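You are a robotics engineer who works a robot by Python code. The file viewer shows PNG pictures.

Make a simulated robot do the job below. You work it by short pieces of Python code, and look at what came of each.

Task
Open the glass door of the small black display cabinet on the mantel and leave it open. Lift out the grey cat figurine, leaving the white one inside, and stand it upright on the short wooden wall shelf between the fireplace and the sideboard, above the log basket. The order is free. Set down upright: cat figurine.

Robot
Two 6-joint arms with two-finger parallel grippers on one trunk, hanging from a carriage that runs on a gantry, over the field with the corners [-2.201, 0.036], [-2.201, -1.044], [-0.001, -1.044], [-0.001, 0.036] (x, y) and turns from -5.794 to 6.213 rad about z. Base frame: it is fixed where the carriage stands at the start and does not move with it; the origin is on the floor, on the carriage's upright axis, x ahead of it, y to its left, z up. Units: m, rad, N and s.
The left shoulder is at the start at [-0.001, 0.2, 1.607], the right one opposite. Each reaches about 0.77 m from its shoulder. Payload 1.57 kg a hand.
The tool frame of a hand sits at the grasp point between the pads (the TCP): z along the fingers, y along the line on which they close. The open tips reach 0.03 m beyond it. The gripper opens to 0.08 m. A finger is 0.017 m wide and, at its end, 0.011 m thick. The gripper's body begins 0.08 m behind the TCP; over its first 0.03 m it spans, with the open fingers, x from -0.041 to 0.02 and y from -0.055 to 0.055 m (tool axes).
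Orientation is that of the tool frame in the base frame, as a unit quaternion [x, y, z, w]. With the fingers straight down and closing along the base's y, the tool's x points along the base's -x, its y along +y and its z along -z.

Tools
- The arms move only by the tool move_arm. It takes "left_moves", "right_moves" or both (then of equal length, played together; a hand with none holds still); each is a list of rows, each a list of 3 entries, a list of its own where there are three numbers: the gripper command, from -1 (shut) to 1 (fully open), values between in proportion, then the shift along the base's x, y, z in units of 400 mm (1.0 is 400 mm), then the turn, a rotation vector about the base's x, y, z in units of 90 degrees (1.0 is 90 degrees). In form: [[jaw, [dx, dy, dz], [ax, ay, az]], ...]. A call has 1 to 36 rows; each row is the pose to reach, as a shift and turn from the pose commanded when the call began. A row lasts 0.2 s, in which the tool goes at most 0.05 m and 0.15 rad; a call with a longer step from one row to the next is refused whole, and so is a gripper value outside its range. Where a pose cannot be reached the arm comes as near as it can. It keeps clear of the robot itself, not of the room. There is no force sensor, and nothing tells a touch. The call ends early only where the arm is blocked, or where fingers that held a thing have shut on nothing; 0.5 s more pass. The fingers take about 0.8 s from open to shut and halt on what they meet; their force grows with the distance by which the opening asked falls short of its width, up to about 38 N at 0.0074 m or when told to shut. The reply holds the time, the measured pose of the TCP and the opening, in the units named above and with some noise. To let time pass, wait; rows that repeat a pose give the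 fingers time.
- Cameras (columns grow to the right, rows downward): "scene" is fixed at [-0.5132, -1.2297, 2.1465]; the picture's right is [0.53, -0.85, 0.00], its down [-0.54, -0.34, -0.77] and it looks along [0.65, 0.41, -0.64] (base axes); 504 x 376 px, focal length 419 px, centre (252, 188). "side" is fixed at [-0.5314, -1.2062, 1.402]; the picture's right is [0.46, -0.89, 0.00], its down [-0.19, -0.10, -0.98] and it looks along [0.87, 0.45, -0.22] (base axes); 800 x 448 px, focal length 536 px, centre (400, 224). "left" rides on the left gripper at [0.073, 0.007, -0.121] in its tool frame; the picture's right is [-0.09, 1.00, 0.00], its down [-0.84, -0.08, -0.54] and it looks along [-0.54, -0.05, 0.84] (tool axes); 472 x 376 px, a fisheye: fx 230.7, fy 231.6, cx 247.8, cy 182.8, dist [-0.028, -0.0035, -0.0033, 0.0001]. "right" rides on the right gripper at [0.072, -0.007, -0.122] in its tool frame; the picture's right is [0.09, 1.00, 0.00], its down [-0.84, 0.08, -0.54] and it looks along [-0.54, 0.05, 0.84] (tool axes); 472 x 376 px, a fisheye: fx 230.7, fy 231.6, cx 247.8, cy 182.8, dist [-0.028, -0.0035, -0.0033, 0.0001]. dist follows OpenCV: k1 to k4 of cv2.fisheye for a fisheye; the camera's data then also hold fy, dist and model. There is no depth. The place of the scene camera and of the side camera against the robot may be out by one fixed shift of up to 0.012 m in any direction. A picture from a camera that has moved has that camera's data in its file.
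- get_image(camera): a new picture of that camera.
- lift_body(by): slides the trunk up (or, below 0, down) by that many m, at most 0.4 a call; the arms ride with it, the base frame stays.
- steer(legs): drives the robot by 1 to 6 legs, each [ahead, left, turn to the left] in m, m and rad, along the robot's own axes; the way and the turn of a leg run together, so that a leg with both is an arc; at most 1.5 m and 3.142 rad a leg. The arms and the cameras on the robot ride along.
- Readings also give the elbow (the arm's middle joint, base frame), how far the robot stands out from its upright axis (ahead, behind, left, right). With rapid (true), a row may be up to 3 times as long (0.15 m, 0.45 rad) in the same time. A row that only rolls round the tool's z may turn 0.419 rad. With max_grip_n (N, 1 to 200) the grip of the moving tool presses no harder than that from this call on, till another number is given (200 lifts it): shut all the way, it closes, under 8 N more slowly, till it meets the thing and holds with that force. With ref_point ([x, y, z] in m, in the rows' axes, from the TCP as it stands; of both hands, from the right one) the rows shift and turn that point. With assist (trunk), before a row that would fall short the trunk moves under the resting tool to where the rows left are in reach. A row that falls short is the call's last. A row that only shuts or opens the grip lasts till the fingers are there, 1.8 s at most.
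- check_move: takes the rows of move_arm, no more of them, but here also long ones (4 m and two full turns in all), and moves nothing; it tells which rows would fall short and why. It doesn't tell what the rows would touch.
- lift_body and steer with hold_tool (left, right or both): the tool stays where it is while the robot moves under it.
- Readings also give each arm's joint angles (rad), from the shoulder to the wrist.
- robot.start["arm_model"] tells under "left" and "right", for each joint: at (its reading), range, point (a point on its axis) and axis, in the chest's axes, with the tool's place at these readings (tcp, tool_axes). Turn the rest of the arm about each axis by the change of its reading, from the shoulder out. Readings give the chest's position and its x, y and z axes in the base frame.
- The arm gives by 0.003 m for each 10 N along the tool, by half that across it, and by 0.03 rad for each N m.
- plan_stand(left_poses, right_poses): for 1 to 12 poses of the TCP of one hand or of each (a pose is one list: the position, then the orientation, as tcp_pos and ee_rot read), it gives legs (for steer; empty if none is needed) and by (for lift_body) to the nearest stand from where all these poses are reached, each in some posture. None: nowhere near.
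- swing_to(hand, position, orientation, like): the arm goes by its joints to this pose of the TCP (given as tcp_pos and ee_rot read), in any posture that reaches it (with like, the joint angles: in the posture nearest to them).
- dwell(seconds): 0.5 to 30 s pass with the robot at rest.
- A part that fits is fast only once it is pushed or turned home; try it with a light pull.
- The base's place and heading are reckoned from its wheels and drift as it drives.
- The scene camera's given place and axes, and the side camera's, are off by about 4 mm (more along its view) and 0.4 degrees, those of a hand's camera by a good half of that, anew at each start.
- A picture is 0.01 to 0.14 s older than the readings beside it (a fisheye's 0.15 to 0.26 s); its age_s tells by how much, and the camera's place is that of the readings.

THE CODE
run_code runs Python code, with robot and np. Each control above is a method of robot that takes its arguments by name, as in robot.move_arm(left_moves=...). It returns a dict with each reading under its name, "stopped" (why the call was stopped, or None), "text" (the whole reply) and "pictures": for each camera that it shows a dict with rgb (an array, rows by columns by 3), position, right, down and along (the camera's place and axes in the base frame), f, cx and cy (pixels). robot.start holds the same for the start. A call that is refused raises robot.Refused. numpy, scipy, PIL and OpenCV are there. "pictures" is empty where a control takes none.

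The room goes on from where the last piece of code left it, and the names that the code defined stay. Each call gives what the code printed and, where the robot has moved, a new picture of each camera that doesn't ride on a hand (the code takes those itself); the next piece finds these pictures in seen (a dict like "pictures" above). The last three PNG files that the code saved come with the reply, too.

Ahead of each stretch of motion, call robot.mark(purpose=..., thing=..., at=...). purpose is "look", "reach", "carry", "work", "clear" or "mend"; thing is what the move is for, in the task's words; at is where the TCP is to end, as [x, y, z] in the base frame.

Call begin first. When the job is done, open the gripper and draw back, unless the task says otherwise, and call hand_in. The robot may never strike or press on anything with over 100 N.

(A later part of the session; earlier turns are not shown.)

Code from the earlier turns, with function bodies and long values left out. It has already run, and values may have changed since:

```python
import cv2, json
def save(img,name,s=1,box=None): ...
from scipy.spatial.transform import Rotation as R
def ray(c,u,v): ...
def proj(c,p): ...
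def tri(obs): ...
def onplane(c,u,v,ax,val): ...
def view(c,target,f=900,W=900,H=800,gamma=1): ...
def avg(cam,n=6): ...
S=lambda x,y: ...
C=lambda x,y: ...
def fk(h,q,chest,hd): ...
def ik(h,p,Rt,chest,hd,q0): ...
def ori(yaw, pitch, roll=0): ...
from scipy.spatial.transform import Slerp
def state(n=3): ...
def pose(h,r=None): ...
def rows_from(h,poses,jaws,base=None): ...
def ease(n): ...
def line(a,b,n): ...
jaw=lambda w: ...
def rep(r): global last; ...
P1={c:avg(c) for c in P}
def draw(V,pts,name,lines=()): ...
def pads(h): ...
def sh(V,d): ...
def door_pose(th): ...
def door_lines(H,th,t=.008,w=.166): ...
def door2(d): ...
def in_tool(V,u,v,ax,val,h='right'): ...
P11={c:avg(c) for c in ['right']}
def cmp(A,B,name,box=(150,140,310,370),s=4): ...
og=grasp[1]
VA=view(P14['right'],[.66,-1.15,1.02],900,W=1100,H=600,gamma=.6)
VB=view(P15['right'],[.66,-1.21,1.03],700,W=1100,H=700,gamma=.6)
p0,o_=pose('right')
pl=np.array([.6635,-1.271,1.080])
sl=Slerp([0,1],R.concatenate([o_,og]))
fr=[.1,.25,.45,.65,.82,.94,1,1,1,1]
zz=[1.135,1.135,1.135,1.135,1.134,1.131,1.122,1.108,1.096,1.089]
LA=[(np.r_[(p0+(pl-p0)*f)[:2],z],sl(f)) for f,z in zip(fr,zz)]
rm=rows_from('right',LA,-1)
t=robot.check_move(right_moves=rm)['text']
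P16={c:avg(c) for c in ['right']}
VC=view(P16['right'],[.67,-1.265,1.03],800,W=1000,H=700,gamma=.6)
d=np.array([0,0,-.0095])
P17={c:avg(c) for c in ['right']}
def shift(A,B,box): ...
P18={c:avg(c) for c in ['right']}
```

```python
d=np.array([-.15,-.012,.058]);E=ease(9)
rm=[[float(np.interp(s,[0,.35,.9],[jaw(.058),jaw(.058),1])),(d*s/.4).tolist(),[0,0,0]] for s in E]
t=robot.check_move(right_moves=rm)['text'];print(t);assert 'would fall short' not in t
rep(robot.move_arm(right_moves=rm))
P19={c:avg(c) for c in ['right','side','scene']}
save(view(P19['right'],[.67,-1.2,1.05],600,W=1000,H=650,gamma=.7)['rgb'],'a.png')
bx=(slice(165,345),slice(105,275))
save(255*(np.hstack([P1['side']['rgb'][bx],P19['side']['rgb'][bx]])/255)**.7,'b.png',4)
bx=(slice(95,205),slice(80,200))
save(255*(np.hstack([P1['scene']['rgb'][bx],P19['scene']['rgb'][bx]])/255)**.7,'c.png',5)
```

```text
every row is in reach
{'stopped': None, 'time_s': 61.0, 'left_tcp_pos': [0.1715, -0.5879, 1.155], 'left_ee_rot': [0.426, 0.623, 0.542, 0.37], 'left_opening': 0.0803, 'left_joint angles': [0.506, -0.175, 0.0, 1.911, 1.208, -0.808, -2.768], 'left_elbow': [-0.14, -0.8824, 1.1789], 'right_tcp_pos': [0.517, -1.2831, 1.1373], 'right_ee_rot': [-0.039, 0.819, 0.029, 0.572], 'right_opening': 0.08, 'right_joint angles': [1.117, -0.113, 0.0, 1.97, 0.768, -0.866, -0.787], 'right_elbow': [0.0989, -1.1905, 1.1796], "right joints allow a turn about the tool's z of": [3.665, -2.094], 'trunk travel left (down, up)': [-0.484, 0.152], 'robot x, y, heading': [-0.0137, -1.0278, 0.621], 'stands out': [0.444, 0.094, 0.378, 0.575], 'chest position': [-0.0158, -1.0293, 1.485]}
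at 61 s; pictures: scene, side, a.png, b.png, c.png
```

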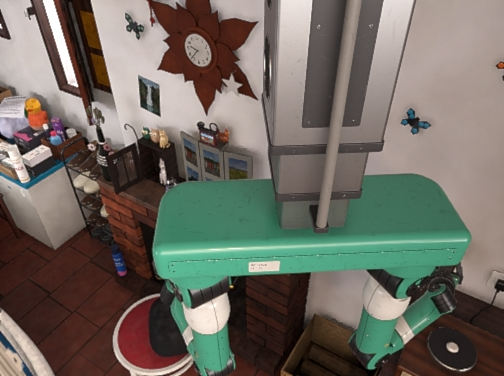

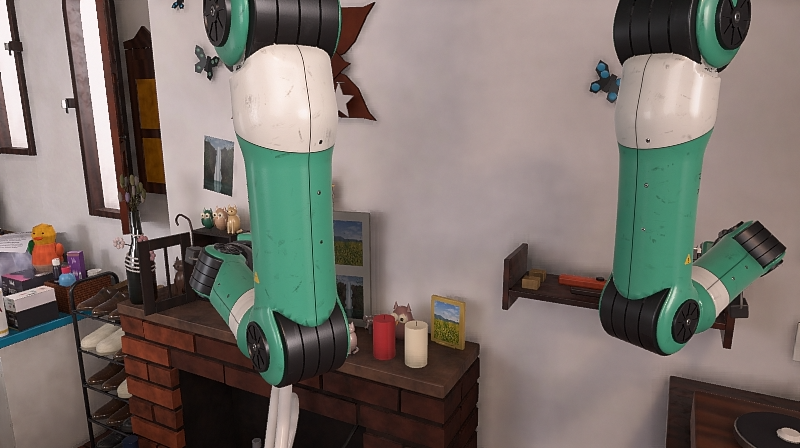

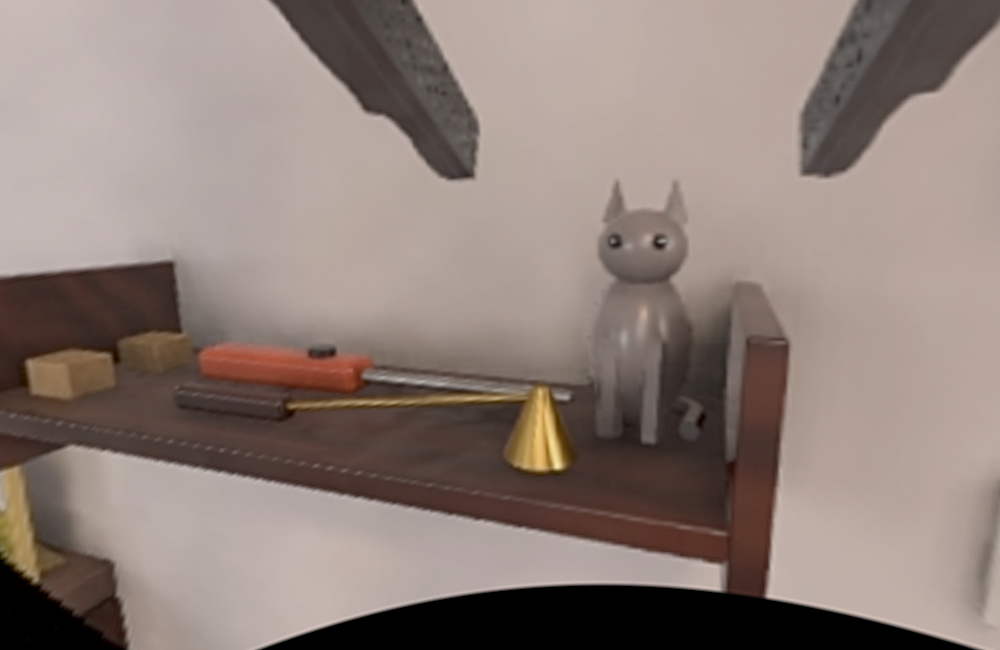

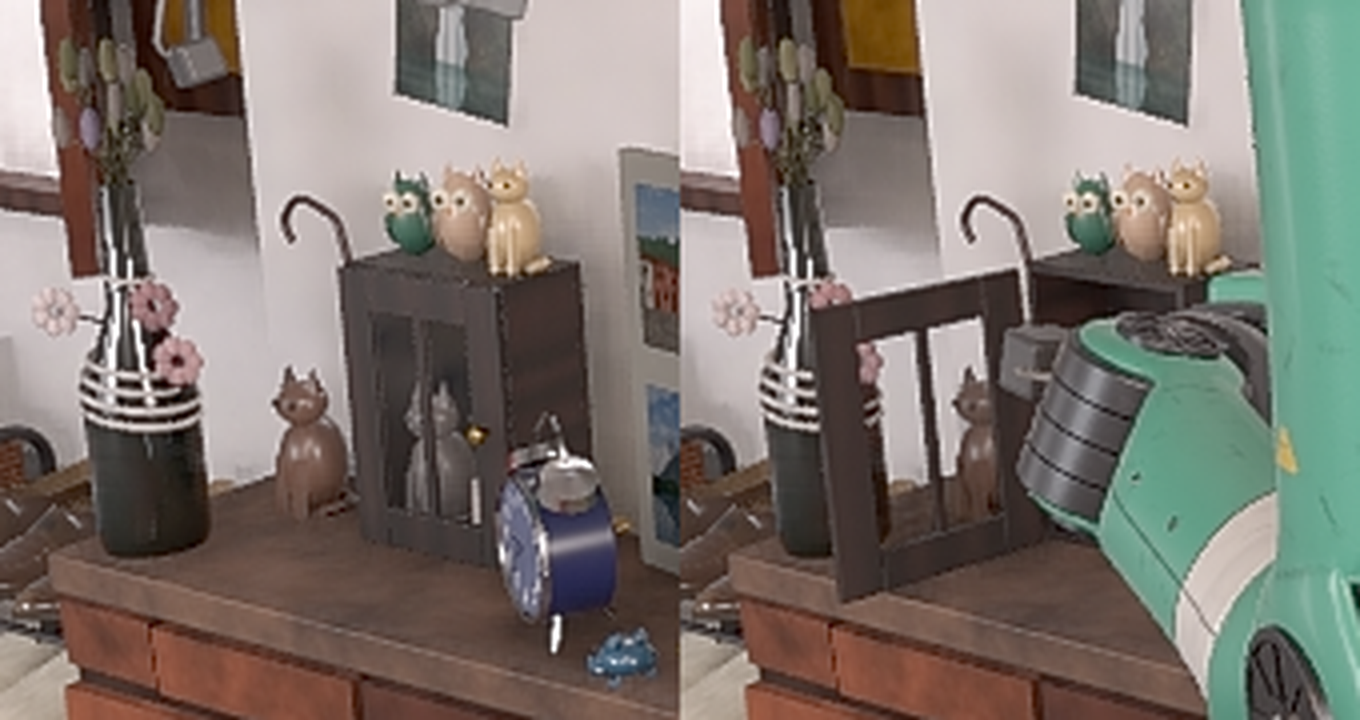

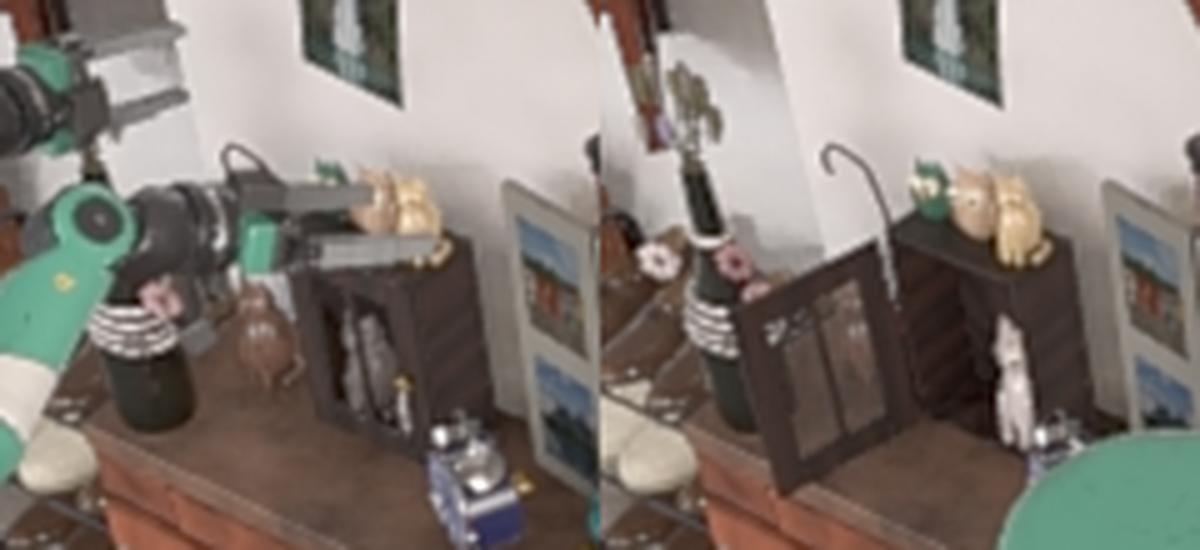

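Request:
hand_in()

```text
Handed in.
```

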